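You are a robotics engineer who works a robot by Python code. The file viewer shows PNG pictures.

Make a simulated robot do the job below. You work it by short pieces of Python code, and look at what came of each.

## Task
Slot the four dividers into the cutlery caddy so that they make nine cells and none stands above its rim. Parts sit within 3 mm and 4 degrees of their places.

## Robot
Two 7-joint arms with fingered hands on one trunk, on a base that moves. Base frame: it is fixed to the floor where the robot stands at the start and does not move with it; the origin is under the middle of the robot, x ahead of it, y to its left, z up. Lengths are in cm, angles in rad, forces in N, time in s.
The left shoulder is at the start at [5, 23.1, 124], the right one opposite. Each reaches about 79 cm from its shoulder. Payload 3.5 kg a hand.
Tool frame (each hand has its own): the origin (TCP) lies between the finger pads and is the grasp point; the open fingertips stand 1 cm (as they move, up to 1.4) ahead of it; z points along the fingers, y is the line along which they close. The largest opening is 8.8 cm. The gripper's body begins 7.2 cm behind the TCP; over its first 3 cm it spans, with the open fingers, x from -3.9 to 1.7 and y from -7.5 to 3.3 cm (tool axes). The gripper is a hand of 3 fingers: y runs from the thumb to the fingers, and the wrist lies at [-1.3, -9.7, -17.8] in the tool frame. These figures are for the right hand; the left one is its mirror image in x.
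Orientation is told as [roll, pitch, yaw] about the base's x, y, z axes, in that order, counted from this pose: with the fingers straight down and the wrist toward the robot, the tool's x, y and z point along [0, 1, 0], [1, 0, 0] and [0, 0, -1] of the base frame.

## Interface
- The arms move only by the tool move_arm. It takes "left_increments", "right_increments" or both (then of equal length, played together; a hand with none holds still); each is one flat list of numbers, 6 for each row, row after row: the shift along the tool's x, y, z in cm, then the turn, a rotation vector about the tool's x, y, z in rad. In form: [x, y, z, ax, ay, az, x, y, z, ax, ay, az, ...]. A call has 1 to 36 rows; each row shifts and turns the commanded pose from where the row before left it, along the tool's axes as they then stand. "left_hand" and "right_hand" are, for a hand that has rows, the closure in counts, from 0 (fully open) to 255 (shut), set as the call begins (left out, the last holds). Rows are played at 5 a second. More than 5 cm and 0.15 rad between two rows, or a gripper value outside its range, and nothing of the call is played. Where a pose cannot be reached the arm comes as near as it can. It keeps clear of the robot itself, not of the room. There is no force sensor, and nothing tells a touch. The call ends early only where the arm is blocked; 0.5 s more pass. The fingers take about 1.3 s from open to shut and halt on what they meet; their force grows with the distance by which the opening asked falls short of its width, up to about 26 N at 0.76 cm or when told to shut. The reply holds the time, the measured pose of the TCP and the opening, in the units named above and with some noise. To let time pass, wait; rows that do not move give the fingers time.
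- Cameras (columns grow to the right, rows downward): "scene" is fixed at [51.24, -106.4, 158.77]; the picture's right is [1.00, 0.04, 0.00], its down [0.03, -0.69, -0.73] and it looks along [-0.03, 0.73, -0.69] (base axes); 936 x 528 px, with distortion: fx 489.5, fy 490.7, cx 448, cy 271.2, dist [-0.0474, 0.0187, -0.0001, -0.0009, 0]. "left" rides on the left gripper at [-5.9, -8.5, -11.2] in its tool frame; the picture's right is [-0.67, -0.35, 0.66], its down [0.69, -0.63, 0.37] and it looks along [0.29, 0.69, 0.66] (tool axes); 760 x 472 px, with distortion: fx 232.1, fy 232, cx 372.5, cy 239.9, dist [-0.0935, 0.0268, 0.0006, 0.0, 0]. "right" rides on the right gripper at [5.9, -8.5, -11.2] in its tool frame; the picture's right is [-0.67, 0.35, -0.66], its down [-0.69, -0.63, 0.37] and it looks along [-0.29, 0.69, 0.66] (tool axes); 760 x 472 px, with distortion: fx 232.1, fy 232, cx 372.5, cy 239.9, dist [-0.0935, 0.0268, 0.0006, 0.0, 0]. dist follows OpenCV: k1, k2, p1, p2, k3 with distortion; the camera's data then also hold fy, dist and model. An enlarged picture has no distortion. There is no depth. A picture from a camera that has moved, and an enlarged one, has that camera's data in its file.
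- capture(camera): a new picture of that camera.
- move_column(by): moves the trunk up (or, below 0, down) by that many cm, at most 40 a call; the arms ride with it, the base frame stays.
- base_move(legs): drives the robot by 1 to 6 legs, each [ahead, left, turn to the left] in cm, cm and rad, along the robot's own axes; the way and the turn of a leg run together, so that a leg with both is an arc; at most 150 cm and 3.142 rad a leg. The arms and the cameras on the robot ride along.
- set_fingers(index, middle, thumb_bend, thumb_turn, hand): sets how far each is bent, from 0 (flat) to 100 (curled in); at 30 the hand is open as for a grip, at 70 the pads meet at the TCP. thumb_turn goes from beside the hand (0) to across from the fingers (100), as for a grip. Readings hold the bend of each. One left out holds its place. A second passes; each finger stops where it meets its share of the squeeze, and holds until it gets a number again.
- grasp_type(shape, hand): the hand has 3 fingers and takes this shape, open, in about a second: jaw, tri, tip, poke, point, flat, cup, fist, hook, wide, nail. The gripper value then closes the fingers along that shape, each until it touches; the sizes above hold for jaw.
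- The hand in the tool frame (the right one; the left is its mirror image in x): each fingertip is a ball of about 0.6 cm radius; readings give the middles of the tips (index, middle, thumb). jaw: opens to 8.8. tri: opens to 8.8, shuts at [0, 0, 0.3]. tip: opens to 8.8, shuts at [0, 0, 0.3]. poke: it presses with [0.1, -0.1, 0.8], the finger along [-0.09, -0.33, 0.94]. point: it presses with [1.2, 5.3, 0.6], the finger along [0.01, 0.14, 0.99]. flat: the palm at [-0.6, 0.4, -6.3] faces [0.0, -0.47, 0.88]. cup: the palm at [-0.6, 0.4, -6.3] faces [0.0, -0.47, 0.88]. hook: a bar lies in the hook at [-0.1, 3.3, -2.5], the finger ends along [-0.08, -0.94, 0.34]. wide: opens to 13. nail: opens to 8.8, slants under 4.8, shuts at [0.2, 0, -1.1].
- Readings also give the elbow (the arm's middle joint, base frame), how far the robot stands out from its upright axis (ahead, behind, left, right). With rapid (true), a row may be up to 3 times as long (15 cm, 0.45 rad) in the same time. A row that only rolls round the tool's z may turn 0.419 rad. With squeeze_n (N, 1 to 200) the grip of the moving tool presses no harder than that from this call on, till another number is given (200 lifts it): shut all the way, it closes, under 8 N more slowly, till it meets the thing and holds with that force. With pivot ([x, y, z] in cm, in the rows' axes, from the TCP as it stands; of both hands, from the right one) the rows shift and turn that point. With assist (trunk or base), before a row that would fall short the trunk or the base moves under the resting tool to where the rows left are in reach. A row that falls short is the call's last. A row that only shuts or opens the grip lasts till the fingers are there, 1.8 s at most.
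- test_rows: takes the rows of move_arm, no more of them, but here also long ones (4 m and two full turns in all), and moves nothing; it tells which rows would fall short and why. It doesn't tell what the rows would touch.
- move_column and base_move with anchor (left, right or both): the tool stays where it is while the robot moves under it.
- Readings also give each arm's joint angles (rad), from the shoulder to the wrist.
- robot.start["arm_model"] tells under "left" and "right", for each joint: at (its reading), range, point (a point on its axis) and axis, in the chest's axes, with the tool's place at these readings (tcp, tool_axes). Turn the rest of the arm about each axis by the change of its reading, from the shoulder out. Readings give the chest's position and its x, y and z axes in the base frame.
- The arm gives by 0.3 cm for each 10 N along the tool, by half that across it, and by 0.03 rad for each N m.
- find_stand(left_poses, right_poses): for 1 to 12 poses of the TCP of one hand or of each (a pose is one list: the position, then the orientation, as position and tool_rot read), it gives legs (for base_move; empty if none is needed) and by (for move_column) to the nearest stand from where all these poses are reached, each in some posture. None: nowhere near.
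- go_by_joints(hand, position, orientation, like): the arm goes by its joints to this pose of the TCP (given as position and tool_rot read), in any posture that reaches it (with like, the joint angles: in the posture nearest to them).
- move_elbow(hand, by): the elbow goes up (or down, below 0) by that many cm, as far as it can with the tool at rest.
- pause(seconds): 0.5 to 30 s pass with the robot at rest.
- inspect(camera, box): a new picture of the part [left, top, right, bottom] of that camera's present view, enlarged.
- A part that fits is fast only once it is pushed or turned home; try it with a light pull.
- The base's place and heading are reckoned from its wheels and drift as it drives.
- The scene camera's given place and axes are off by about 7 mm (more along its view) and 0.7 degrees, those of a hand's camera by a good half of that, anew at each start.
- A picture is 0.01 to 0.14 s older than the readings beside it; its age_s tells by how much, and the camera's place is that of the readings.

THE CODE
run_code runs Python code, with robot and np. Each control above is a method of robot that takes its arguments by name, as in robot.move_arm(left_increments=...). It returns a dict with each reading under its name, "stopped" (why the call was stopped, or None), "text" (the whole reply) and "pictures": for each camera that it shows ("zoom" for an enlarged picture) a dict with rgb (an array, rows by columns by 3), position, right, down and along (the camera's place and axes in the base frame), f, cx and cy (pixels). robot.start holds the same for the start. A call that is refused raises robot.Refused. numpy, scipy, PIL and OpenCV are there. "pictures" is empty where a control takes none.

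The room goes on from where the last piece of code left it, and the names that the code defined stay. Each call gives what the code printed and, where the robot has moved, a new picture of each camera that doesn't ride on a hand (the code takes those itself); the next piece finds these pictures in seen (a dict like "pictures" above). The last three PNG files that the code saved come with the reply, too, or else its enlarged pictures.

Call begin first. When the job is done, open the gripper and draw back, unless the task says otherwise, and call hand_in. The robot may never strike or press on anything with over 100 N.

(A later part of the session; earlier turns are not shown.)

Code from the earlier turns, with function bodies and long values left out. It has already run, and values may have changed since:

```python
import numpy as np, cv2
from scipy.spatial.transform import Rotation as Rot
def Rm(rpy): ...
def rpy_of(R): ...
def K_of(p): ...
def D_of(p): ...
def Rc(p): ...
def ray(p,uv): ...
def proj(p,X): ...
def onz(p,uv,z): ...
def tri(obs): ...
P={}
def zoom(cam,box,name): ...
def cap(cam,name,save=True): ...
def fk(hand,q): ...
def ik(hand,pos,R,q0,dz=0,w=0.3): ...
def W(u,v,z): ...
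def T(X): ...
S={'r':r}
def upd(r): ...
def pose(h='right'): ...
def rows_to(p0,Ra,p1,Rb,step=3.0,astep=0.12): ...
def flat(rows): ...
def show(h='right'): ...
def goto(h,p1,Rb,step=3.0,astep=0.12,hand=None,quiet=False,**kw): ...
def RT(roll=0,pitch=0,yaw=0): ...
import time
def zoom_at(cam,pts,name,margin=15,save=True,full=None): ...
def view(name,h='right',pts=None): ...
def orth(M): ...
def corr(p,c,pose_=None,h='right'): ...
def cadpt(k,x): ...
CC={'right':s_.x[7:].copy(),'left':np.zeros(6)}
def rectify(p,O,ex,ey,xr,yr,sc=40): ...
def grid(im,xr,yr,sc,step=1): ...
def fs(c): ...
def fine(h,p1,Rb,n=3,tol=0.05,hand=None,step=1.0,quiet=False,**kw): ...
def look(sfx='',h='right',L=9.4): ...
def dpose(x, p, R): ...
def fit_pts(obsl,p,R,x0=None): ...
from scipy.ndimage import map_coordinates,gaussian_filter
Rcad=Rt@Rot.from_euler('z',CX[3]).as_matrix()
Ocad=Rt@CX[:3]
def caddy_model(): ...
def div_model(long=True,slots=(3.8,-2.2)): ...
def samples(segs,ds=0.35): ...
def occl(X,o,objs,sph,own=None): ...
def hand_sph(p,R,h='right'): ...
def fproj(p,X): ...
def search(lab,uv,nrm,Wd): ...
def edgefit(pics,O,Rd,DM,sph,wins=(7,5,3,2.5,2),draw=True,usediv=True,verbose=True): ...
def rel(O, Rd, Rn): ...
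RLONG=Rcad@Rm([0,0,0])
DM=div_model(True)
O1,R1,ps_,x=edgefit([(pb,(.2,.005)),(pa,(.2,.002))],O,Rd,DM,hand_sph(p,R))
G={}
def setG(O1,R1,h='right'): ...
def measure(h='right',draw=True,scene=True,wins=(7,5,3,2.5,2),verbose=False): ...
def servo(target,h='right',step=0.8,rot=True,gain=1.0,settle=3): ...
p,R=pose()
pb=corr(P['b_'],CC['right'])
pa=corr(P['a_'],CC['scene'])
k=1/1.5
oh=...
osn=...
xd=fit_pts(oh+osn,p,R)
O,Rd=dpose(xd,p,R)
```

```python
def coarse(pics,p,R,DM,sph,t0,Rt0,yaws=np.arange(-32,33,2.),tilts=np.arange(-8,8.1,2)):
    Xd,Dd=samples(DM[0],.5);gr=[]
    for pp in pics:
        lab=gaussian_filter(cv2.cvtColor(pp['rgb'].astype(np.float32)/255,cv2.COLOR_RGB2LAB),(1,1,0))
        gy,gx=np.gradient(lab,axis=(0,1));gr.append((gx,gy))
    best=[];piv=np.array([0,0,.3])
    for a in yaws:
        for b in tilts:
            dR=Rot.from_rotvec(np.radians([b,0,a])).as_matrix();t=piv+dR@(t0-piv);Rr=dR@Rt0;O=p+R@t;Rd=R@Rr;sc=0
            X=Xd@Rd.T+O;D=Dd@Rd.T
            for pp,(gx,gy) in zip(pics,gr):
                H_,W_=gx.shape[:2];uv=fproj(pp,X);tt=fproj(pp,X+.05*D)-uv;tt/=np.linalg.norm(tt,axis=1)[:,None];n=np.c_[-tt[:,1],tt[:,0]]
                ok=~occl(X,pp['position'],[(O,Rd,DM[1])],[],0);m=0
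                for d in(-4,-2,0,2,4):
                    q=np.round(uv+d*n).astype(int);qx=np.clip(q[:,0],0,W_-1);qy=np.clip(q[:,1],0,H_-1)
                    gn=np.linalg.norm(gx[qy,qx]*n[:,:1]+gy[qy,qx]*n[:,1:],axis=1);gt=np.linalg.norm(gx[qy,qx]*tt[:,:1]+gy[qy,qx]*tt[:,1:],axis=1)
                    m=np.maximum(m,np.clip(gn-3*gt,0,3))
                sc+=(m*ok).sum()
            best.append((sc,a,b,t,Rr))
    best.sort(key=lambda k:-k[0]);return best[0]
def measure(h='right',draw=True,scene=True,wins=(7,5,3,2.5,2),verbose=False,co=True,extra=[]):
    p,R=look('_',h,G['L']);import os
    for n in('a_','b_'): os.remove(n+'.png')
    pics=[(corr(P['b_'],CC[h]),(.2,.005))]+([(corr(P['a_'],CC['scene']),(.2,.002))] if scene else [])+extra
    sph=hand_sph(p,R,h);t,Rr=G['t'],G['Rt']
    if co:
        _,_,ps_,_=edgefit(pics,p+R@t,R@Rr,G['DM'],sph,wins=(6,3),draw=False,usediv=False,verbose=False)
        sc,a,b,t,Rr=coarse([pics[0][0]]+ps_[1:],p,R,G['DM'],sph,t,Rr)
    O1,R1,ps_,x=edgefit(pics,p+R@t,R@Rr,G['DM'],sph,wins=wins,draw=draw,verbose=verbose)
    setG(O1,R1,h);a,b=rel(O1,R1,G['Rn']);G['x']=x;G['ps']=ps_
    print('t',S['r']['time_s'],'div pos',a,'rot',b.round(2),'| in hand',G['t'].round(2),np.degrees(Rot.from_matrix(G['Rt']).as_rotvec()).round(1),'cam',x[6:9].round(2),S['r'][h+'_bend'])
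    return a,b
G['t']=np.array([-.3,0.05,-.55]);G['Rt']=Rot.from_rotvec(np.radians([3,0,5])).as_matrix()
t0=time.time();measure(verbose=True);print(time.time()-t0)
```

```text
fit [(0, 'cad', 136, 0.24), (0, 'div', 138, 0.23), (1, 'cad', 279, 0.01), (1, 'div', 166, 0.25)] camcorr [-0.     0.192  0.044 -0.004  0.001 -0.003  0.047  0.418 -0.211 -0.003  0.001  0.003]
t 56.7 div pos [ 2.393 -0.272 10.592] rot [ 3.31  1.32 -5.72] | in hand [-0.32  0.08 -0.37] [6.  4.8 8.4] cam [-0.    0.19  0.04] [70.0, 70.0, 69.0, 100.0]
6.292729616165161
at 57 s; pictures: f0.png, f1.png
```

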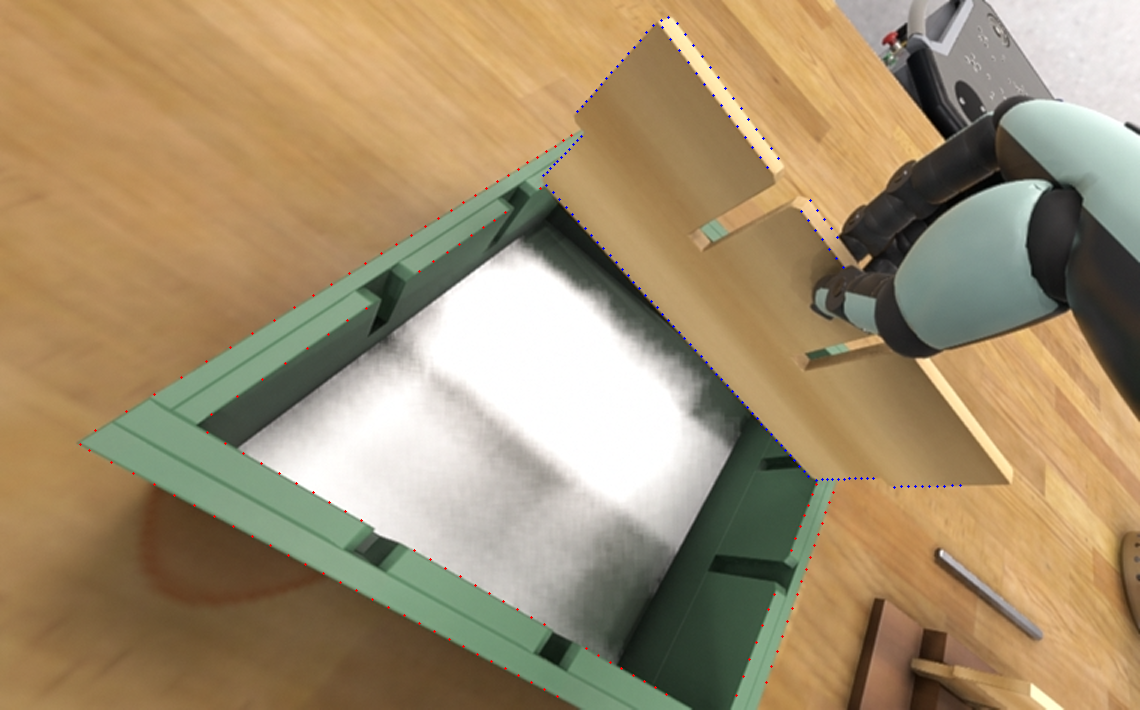

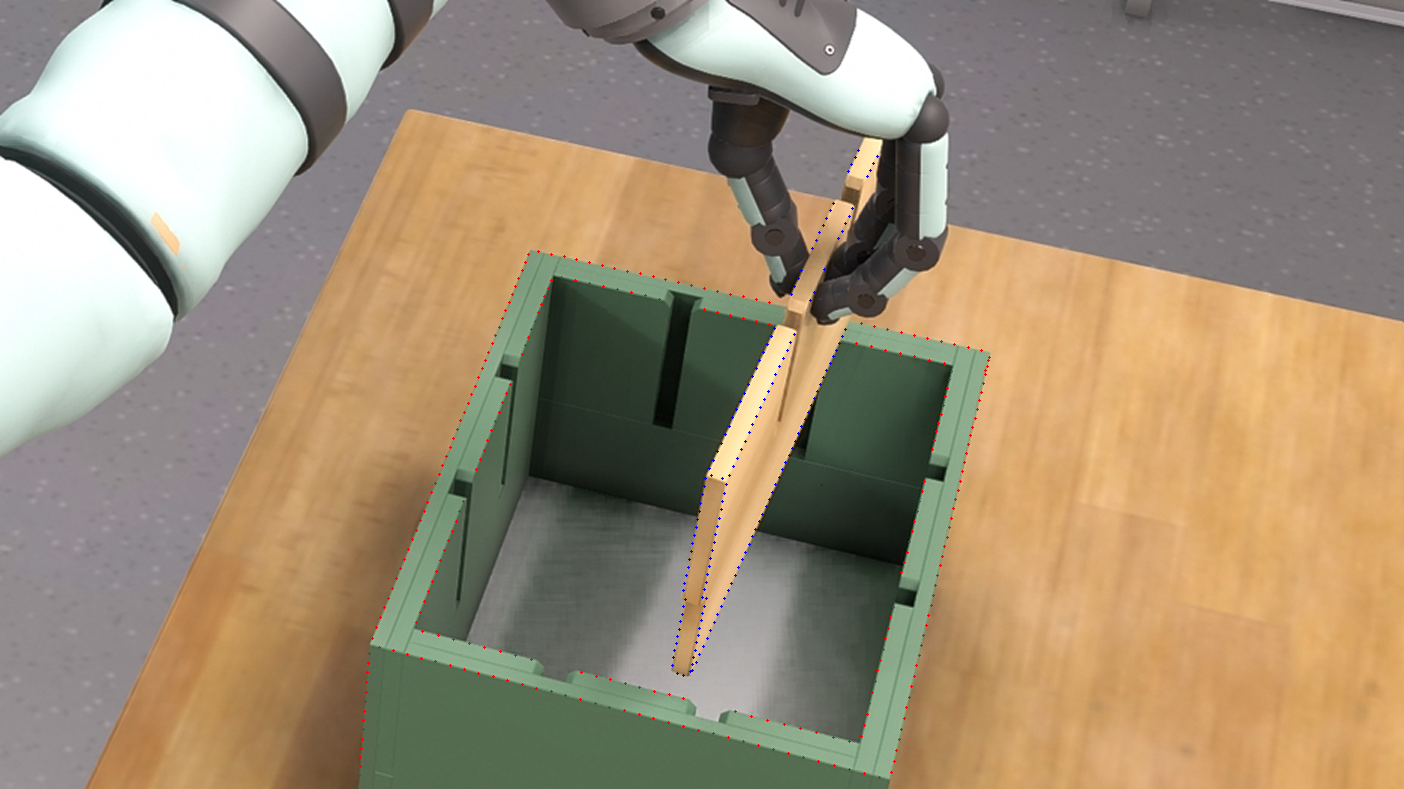

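```python
r=upd(robot.set_fingers(index=70,middle=70,thumb_bend=70,hand='right'));print(r['right_fingertips'],r['right_bend'],r['right_finger_gap'],r['stopped'])
measure(verbose=True)
```

```text
[[0.3, 0.76, 0.39], [-0.92, 0.6, 0.31], [-0.21, -0.89, 0.25]] [68.0, 70.0, 69.0, 100.0] 0.22 None
 fit [(0, 'cad', 136, 0.13), (0, 'div', 82, 0.2), (1, 'cad', 280, 0.03), (1, 'div', 171, 0.19)] camcorr [-0.085  0.02   0.116  0.001  0.002  0.005 -0.065  0.407 -0.185 -0.003 -0.     0.003]
t 58.0 div pos [ 2.33  -0.315 10.326] rot [ 0.64 -1.07 -1.99] | in hand [-0.35 -0.   -0.11] [3.6 2.2 4.6] cam [-0.09  0.02  0.12] [68.0, 70.0, 69.0, 100.0]
at 58 s; pictures: scene, f0.png, f1.png
```

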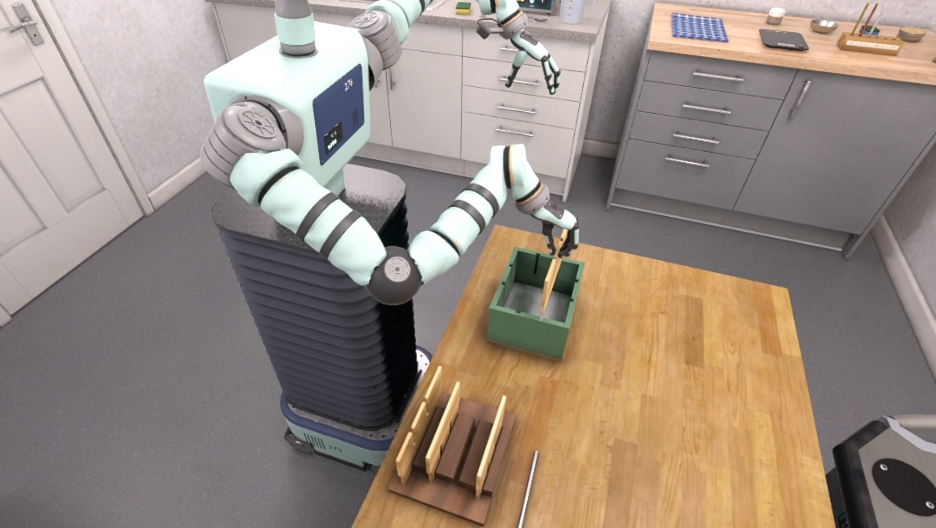

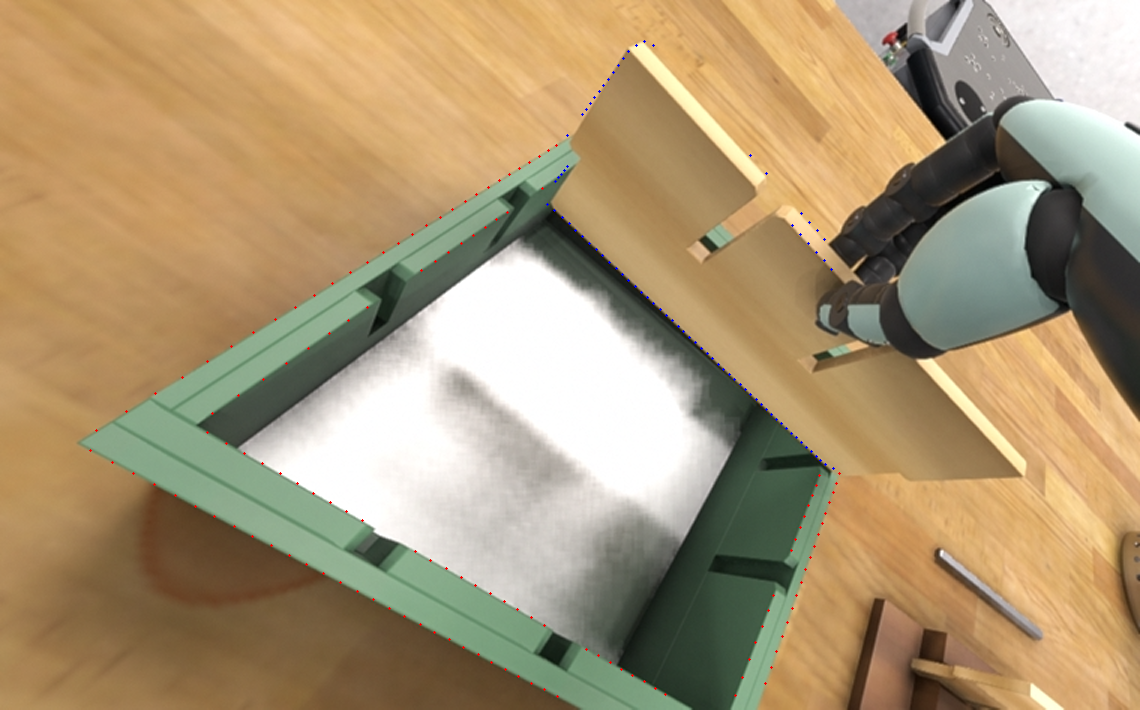

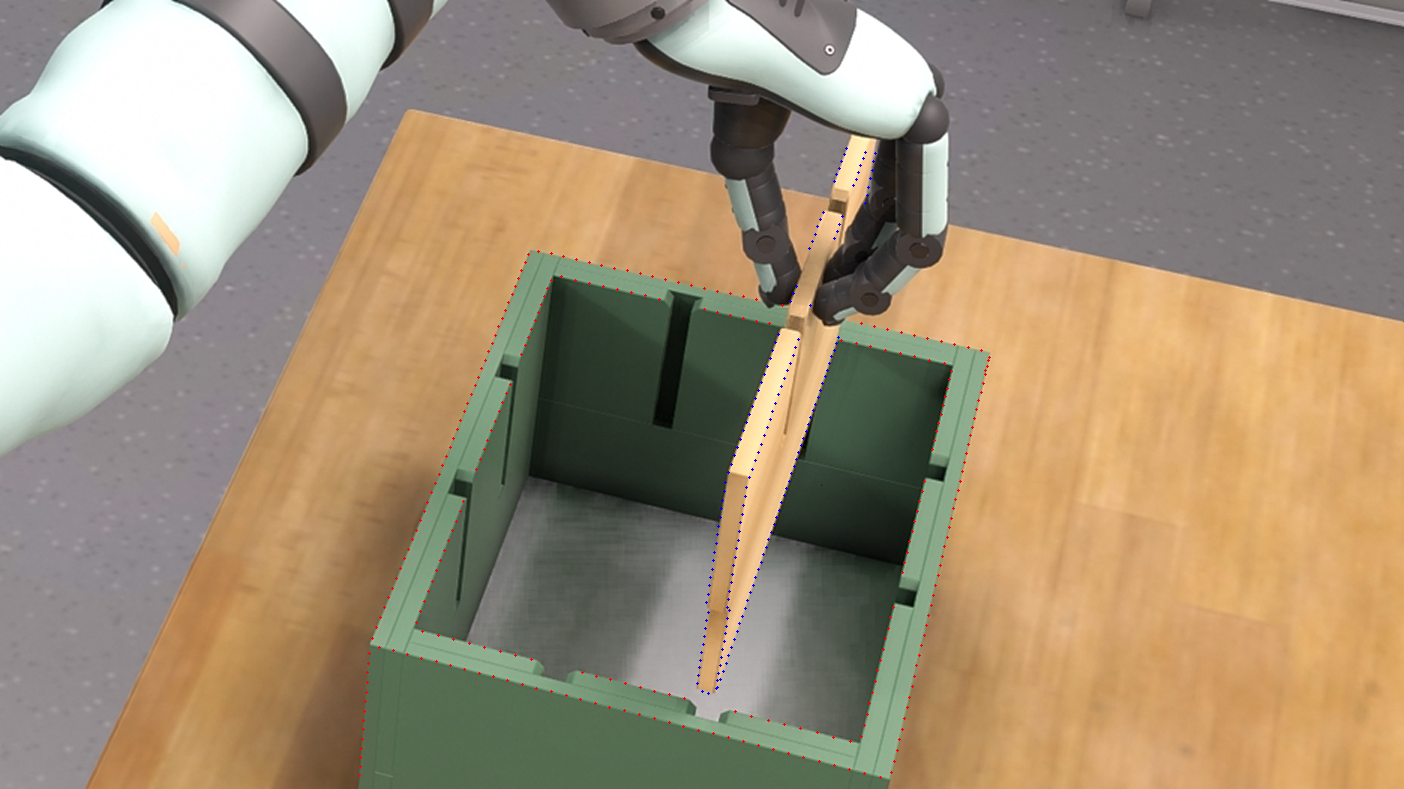

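```python
measure(verbose=True,co=False,wins=(10,7,5,3,2.5,2))
p,R=pose();pics=[(corr(P['b_'],CC['right']),(.2,.005))]
O1,R1,ps_,x=edgefit(pics,G['O'],G['R'],G['DM'],hand_sph(p,R),wins=(10,7,5,3,2),draw=False);print(rel(O1,R1,RLONG))
```

```text
fit [(0, 'cad', 137, 0.21), (0, 'div', 116, 0.55), (1, 'cad', 280, 0.03), (1, 'div', 175, 0.23)] camcorr [-0.08   0.036  0.109  0.001  0.002  0.004 -0.07   0.413 -0.178 -0.003 -0.     0.003]
t 58.0 div pos [ 2.333 -0.343 10.35 ] rot [-0.69 -1.04 -1.9 ] | in hand [-0.38 -0.   -0.13] [3.6 0.9 4.4] cam [-0.08  0.04  0.11] [68.0, 70.0, 69.0, 100.0]
 fit [(0, 'cad', 137, 0.02), (0, 'div', 133, 0.06)] camcorr [-0.013  0.115  0.083 -0.001  0.003  0.   ]
(array([ 2.312, -0.223, 10.347]), array([-1.704, -1.159, -3.396]))
at 58 s; pictures: f0.png, f1.png
```

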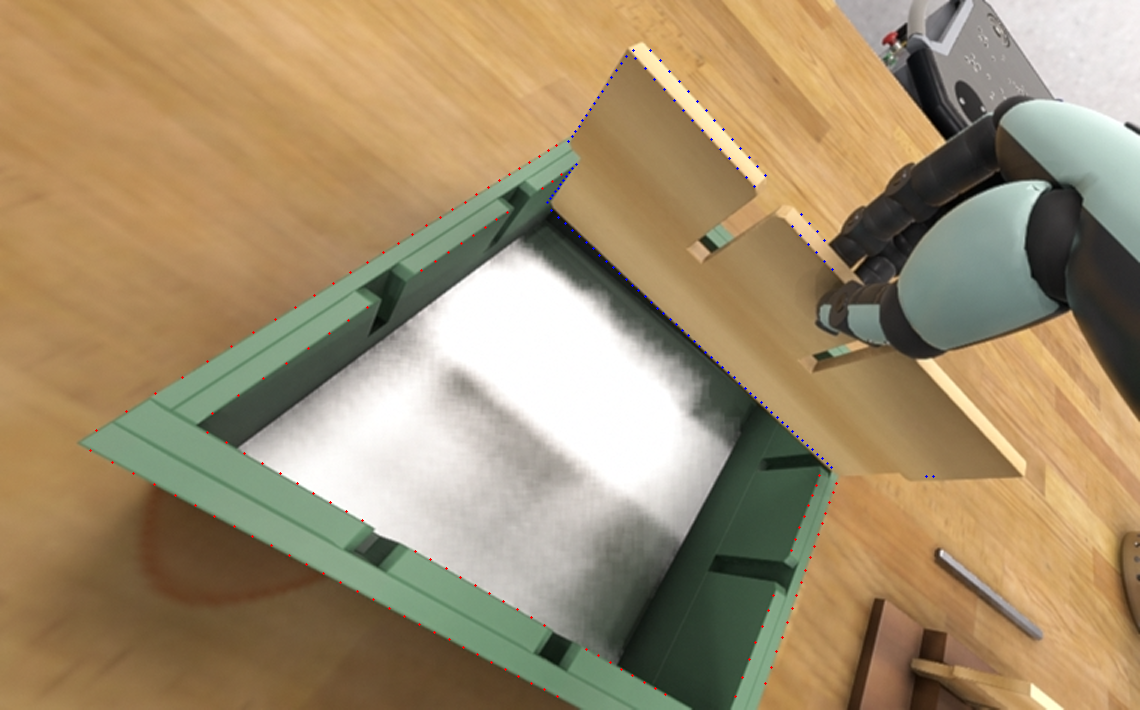

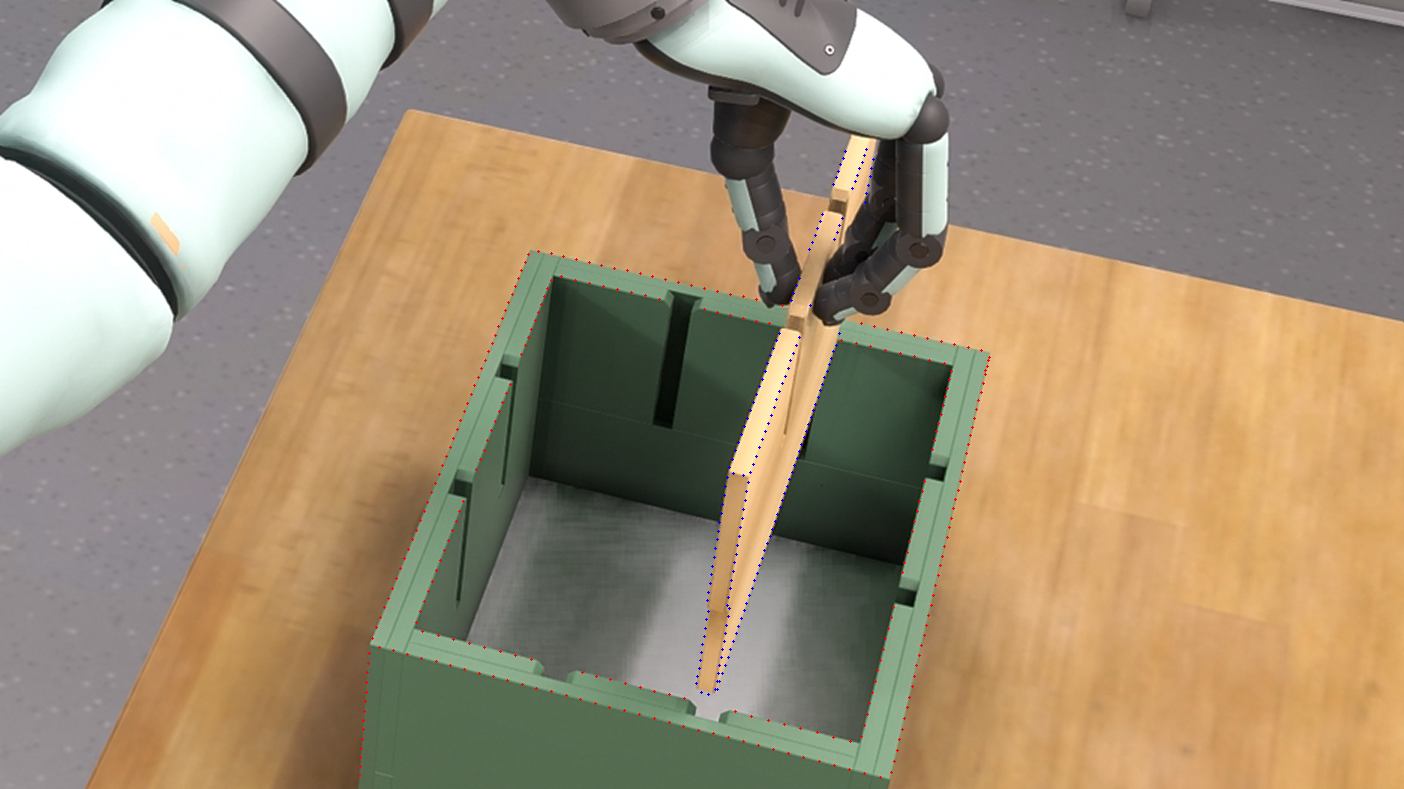

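```python
print(P['a_']['age_s'],P['b_']['age_s'])
Oh,Rh=O1,R1
pics=[(corr(P['a_'],CC['scene']),(.2,.002))]
O2,R2,ps_,x=edgefit(pics,Oh,Rh,G['DM'],hand_sph(p,R),wins=(10,7,5,3,2),draw=False);print(rel(O2,R2,RLONG))
for i in range(3):
    z=zoom_at('right',[p+R@np.array(k) for k in [(10,0,-1),(-10,0,-1),(0,3,-2),(9,0,9),(-9,0,9)]],'b');print(z['age_s'],np.abs(z['rgb'].astype(int)-zp).mean() if i else 0);zp=z['rgb'].astype(int)
zoom_at('scene',[p+[-3,0,3],p+[3,0,-2]],'a',margin=5)
z=zoom_at('right',[p+R@np.array(k) for k in [(2,0,-1),(-2,0,-1),(0,2,-1),(2,0,2),(-2,0,2)]],'b')
```

```text
0.135 0.108
 fit [(0, 'cad', 280, 0.02), (0, 'div', 175, 0.04)] camcorr [-0.01   0.413 -0.188 -0.003  0.     0.003]
(array([2.283, 0.346, 9.699]), array([-0.771, -1.09 , -1.867]))
0.108 0
0.108 10.671352138273804
0.108 1.878239864990171
at 58 s; pictures: a.png, b.png
```

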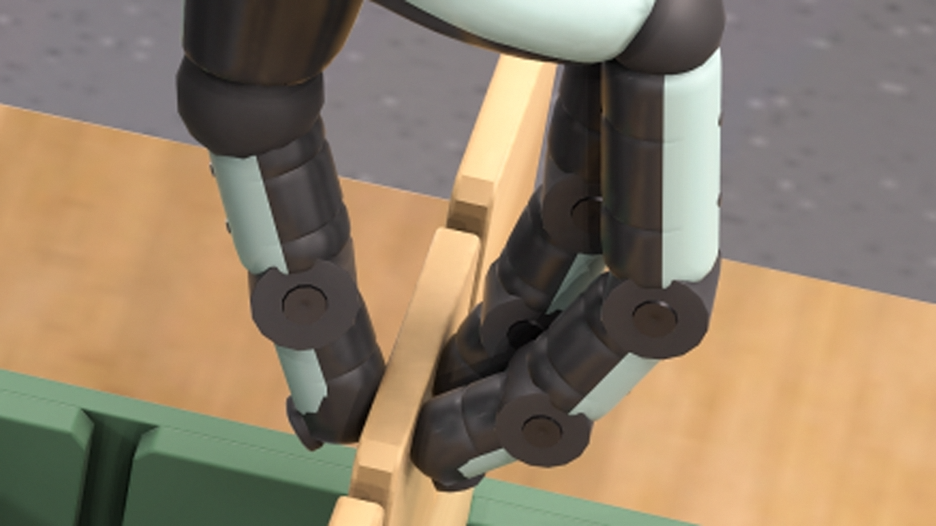

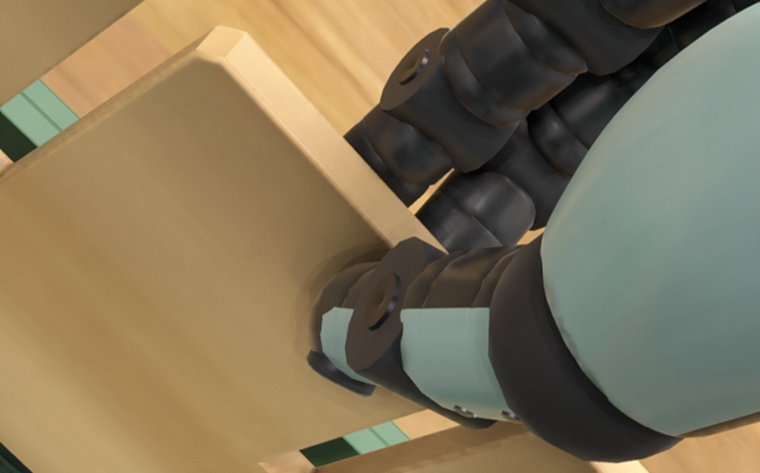

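```python
def inc_to(p,R,p2,R2): return list(R.T@(p2-p))+list(Rot.from_matrix(R.T@R2).as_rotvec())
def path(targets,h='right',hand=None,settle=0,**kw):
    p,R=pose(h);dR=G['Rn']@G['R'].T;R2=dR@R;off=dR@(p-G['O']);rows=[]
    for t in targets:
        p2=Ocad+Rcad@np.array(t,float)+off;rows.append(inc_to(p,R,p2,R2));p,R=p2,R2
    a={h+'_increments':flat(rows+[[0]*6]*settle)}
    if hand is not None:a[h+'_hand']=hand
    r=upd(robot.move_arm(**a,**kw))
    if r['stopped']:print(r['text'])
    return r
setG(Ocad+Rcad@np.array([2.32,-.26,10.35]),Rcad@Rot.from_rotvec(np.radians([-1.0,-1.1,-2.6])).as_matrix()@Rcad.T@RLONG)
path([(2.4,0,10.4),(2.4,0,10.1),(2.4,0,9.0),(2.4,0,7.8)])
measure(verbose=True)
```

```text
fit [(0, 'cad', 124, 0.02), (0, 'div', 67, 1.06), (1, 'cad', 263, 0.01), (1, 'div', 136, 0.27)] camcorr [-0.037  0.128  0.072 -0.     0.003 -0.    -0.031  0.411 -0.193 -0.003 -0.     0.003]
t 59.2 div pos [ 2.229 -0.061  7.509] rot [ 9.37 -9.29  6.5 ] | in hand [-0.39 -0.28  0.24] [-6.2  9.7 -1.1] cam [-0.04  0.13  0.07] [70.0, 71.0, 70.0, 100.0]
at 59 s; pictures: scene, f0.png, f1.png
```

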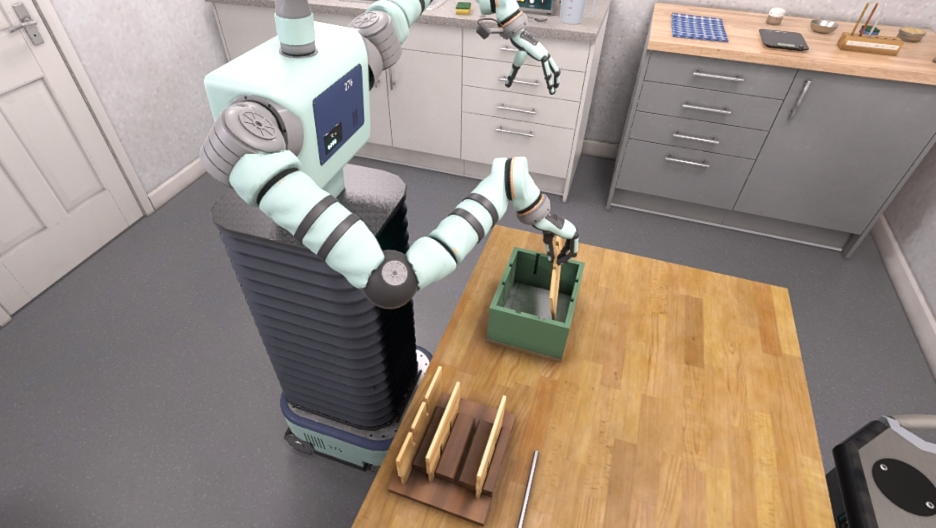

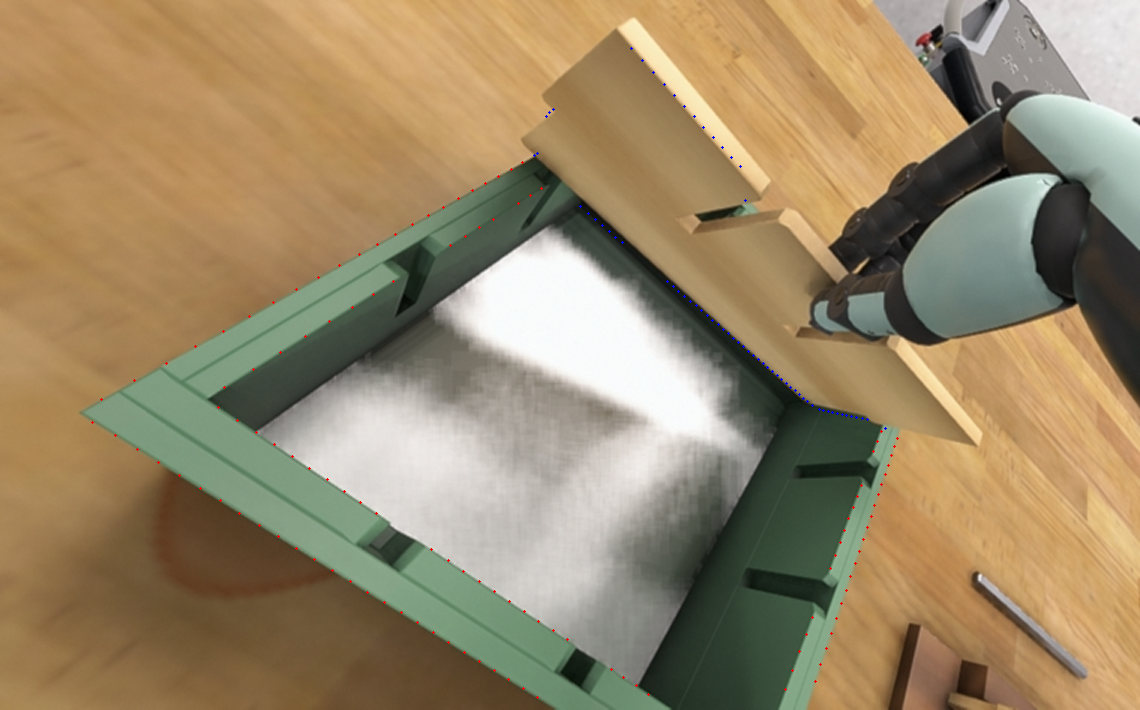

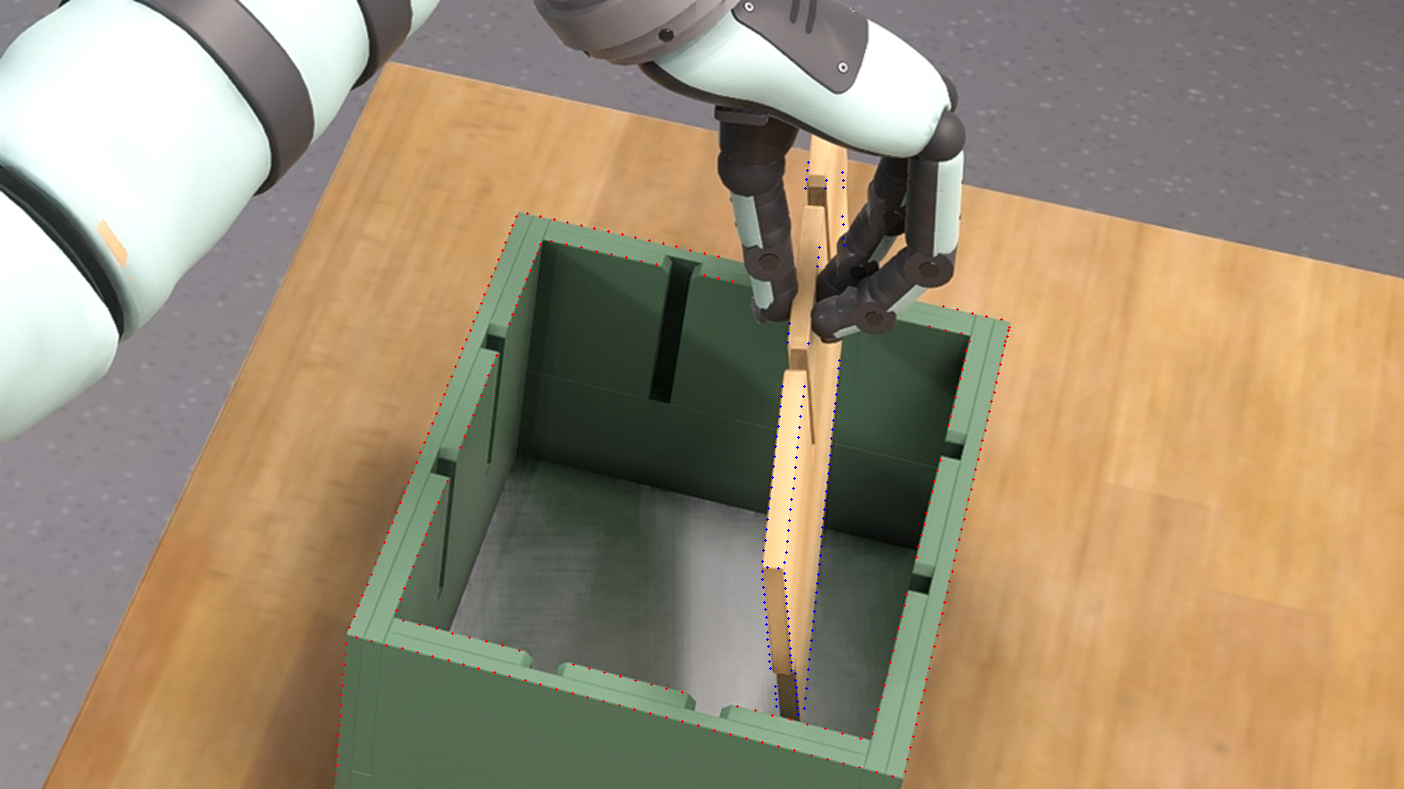

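```python
p,R=pose();print(S['r']['right_fingertips']);show()
pb,pa=G['ps']
oh=[(pb,(9.4,-.3,0),(617*k,28*k)),(pb,(9.4,.3,0),(634*k,17*k)),(pb,(9.4,-.3,5.45),(542*k,97*k)),(pb,(8.8,-.3,9.6),(522*k,141*k)),(pb,(-8.8,-.3,9.65),(812*k,406*k)),(pb,(-9.4,-.3,0),(977*k,445*k)),(pb,(-9.4,.3,0),(982*k,434*k))]
osn=[(pa,(-9.4,-.3,0),(763*k,568*k)),(pa,(-9.4,.3,0),(783*k,568*k)),(pa,(-9.4,0,5.5),(783*k,673*k))]
xd=fit_pts(oh+osn,p,R);setG(*dpose(xd,p,R))
measure(verbose=True,co=False,wins=(4,3,2))
def corners():
    L=G['L']
    for n,l in dict(earP=(L,0,5.5),earM=(-L,0,5.5),botP=(L-.6,0,9.7),botM=(-L+.6,0,9.7)).items(): print(n,(G['O']+G['R']@np.array(l)-Ocad)@Rcad,end='; ')
    print()
corners()
```

```text
[[0.44, 0.42, 0.31], [-0.9, 0.47, 0.39], [-0.11, -0.96, 0.42]]
right t 59.2 uvz [76.861 -9.931 94.07 ] rpy(table) [-0.012 -0.061  0.088] gap 0.03 stop None q [1.002, 0.379, -0.878, 1.625, 0.913, -1.805, 1.613] chestz 121.13
x [-0.247 -0.196 -0.047] deg [-5.751 12.089 -0.581] res [ 0.2  2.2  1.5  1.5  1.   0.   0.1  0.5 -3.6 -2.3 -0.2  0.6 -0.8 -2.1 -0.6 -2.7  0.9 -1.7 -0.9 -0.6]
 fit [(0, 'cad', 125, 0.04), (0, 'div', 140, 0.24), (1, 'cad', 263, 0.01), (1, 'div', 144, 0.23)] camcorr [-0.045  0.18   0.04  -0.003  0.001 -0.002 -0.01   0.422 -0.189 -0.003  0.     0.003]
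t 59.2 div pos [2.197 0.13  7.888] rot [12.27 -8.92  6.24] | in hand [-0.2  -0.27 -0.14] [-6.  12.6 -0.8] cam [-0.05  0.18  0.04] [70.0, 71.0, 70.0, 100.0]
earP [ 1.812 10.468  4.487]; earM [ 4.143 -7.792  0.673]; botP [ 2.482 10.809  0.312]; botM [ 4.665 -6.287 -3.259];
at 59 s; pictures: f0.png, f1.png
```

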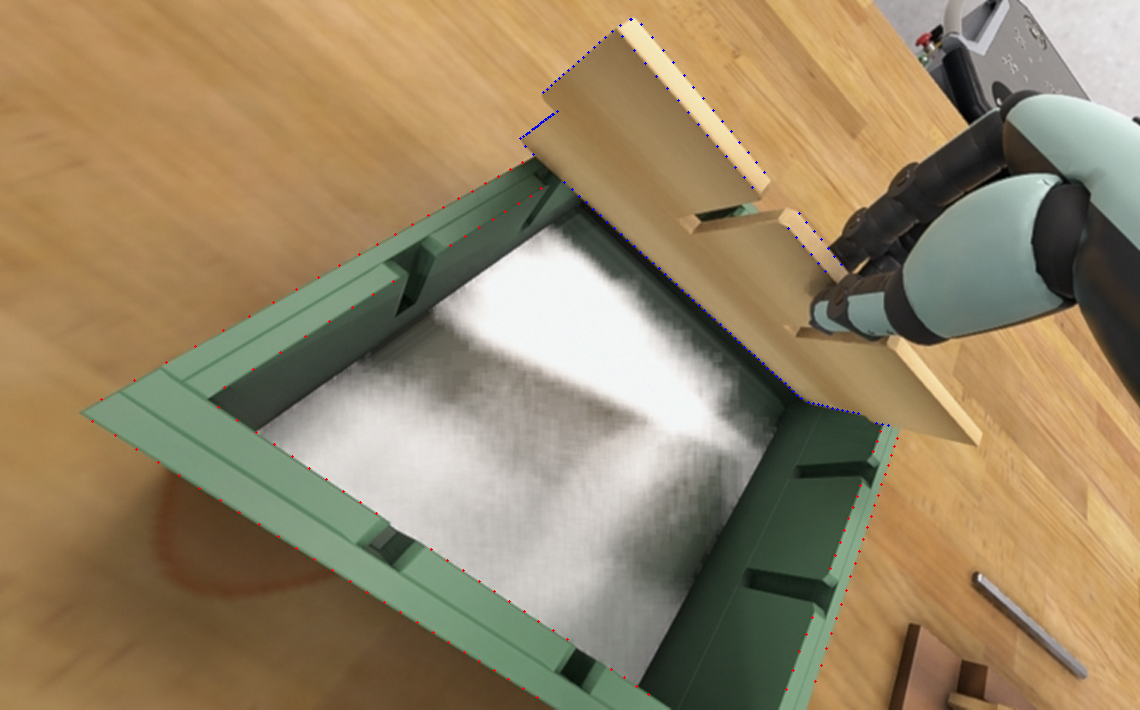

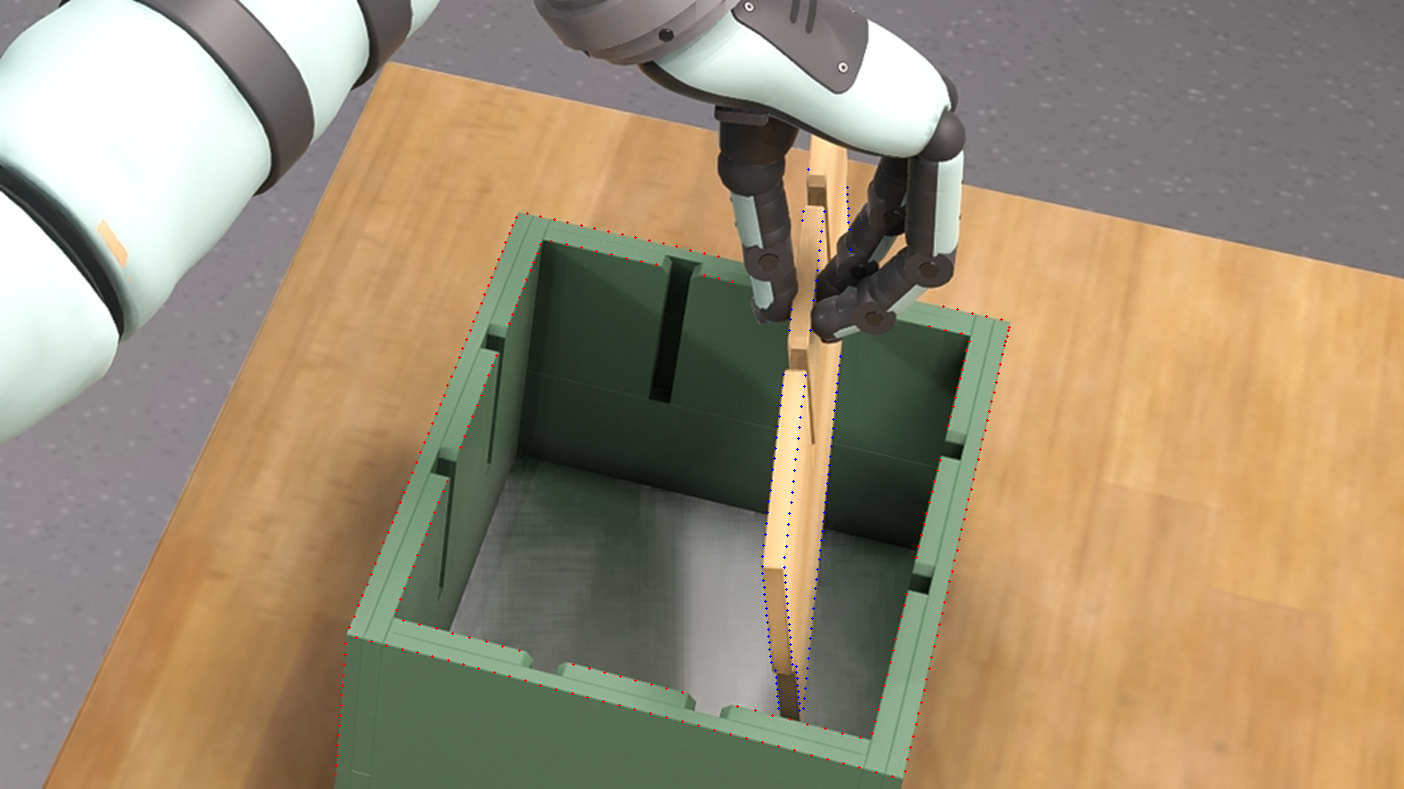

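```python
def hpath(dts,h='right',drot=(0,0,0),hand=None,settle=0,**kw):
    """hand shifts (cumulative, caddy axes) with a total rotation (deg, caddy axes) spread over the rows"""
    p0,Ra=pose(h);p,R=p0,Ra;rows=[]
    for i,t in enumerate(dts):
        p2=p0+Rcad@np.array(t,float);R2=Rot.from_rotvec(Rcad@np.radians(drot)*(i+1)/len(dts)).as_matrix()@Ra
        rows.append(inc_to(p,R,p2,R2));p,R=p2,R2
    a={h+'_increments':flat(rows+[[0]*6]*settle)}
    if hand is not None:a[h+'_hand']=hand
    r=upd(robot.move_arm(**a,**kw))
    if r['stopped']:print(r['text'])
    return r
hpath([(0.05,-1.0,.12),(0.1,-2.05,.12),(0.1,-2.05,0),(.1,-2.0,-.8)],drot=(0,3,-3))
print(S['r']['right_fingertips'])
G['Rt']=Rot.from_rotvec(np.radians([-3,8,0])).as_matrix()
measure(verbose=True);corners()
```

```text
[[0.5, 0.76, 0.39], [-0.85, 0.48, 0.32], [-0.02, -0.88, 0.27]]
 fit [(0, 'cad', 139, 0.05), (0, 'div', 138, 0.22), (1, 'cad', 254, 0.02), (1, 'div', 115, 0.01)] camcorr [ 0.181  0.113  0.056 -0.006  0.007  0.004  0.016  0.412 -0.176 -0.003  0.     0.003]
t 60.5 div pos [ 2.797 -1.603  7.118] rot [ 11.04   8.35 -14.07] | in hand [-0.21  0.25 -0.12] [ 8.9 11.6 16.1] cam [0.18 0.11 0.06] [66.0, 70.0, 70.0, 100.0]
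earP [4.535 8.48  3.387]; earM [-0.253 -9.412  0.168]; botP [ 3.88   8.777 -0.794]; botM [-0.602 -7.973 -3.808];
at 60 s; pictures: scene, f0.png, f1.png
```

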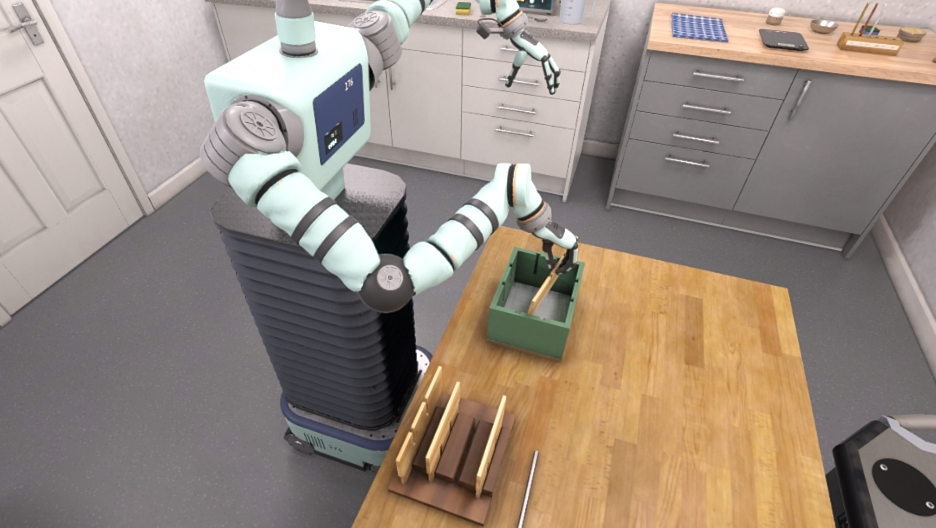

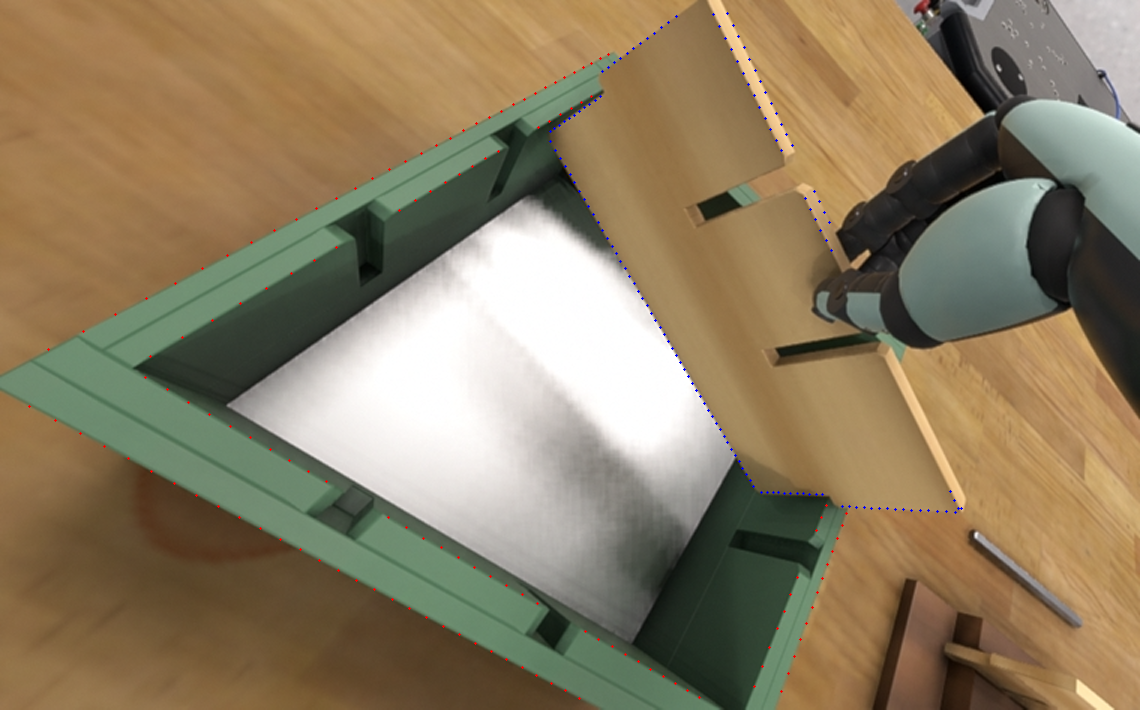

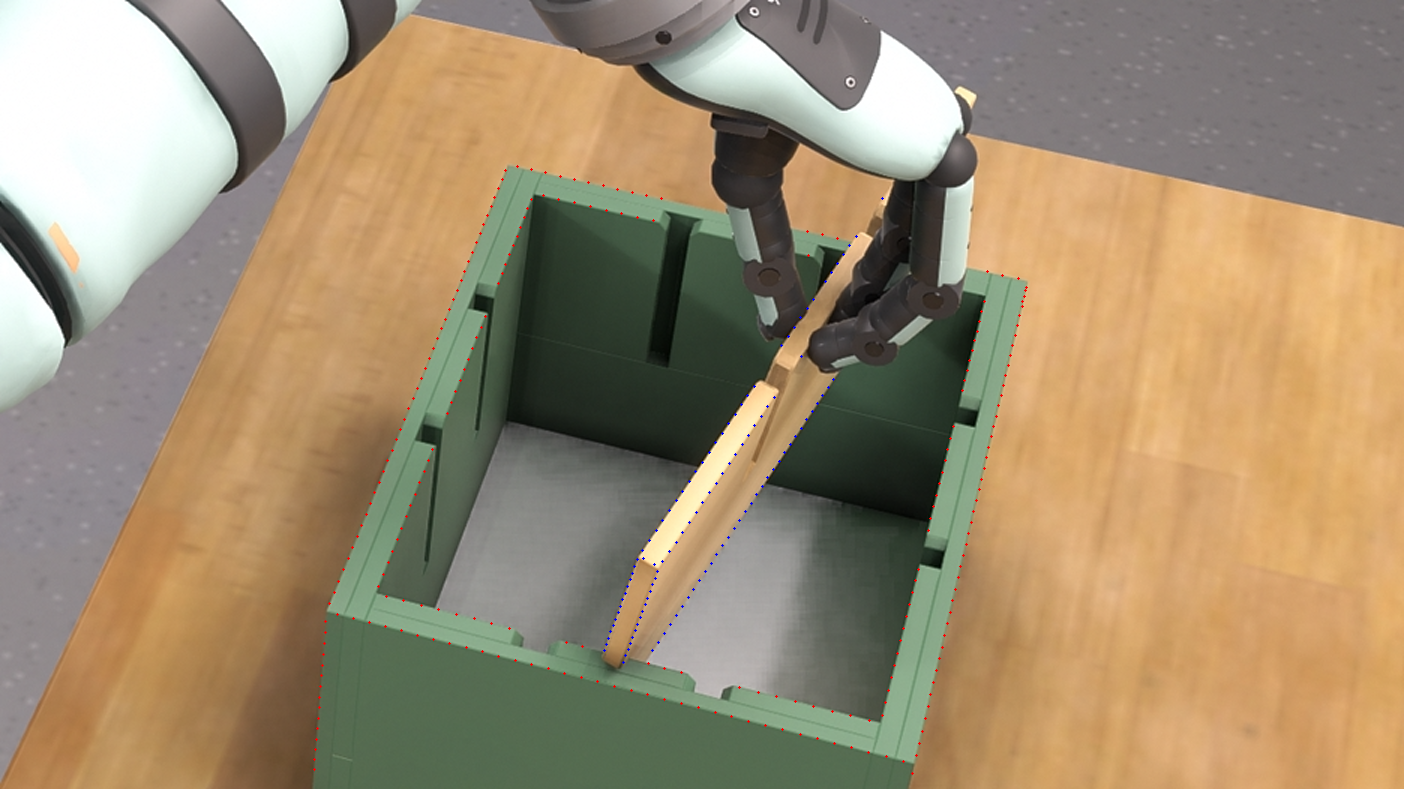

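```python
hpath([(-.05,.3,-.45),(-.1,.7,-.9),(-.15,1.15,-1.3),(-.2,1.55,-1.7)],drot=(-3,0,10))
print(S['r']['right_fingertips'])
G['Rt']=Rot.from_rotvec(np.radians([5,3,10])).as_matrix()
measure(verbose=True);corners()
```

```text
[[0.48, 1.03, 0.57], [-0.85, 0.48, 0.32], [-0.05, -0.77, 0.28]]
 fit [(0, 'cad', 118, 0.02), (0, 'div', 145, 0.24), (1, 'cad', 259, 0.01), (1, 'div', 124, 0.02)] camcorr [ 0.04   0.102  0.084  0.001 -0.002 -0.003  0.014  0.418 -0.19  -0.003  0.     0.003]
t 62.0 div pos [ 2.586 -0.342  5.557] rot [  0.92  11.43 -10.23] | in hand [-0.07  0.26 -0.28] [12.   5.4 21.9] cam [0.04 0.1  0.08] [64.0, 70.0, 70.0, 100.0]
earP [3.183 9.093 0.15 ]; earM [-0.164 -9.407  0.184]; botP [ 2.255  8.643 -3.965]; botM [-0.879 -8.675 -3.934];
at 62 s; pictures: scene, f0.png, f1.png
```

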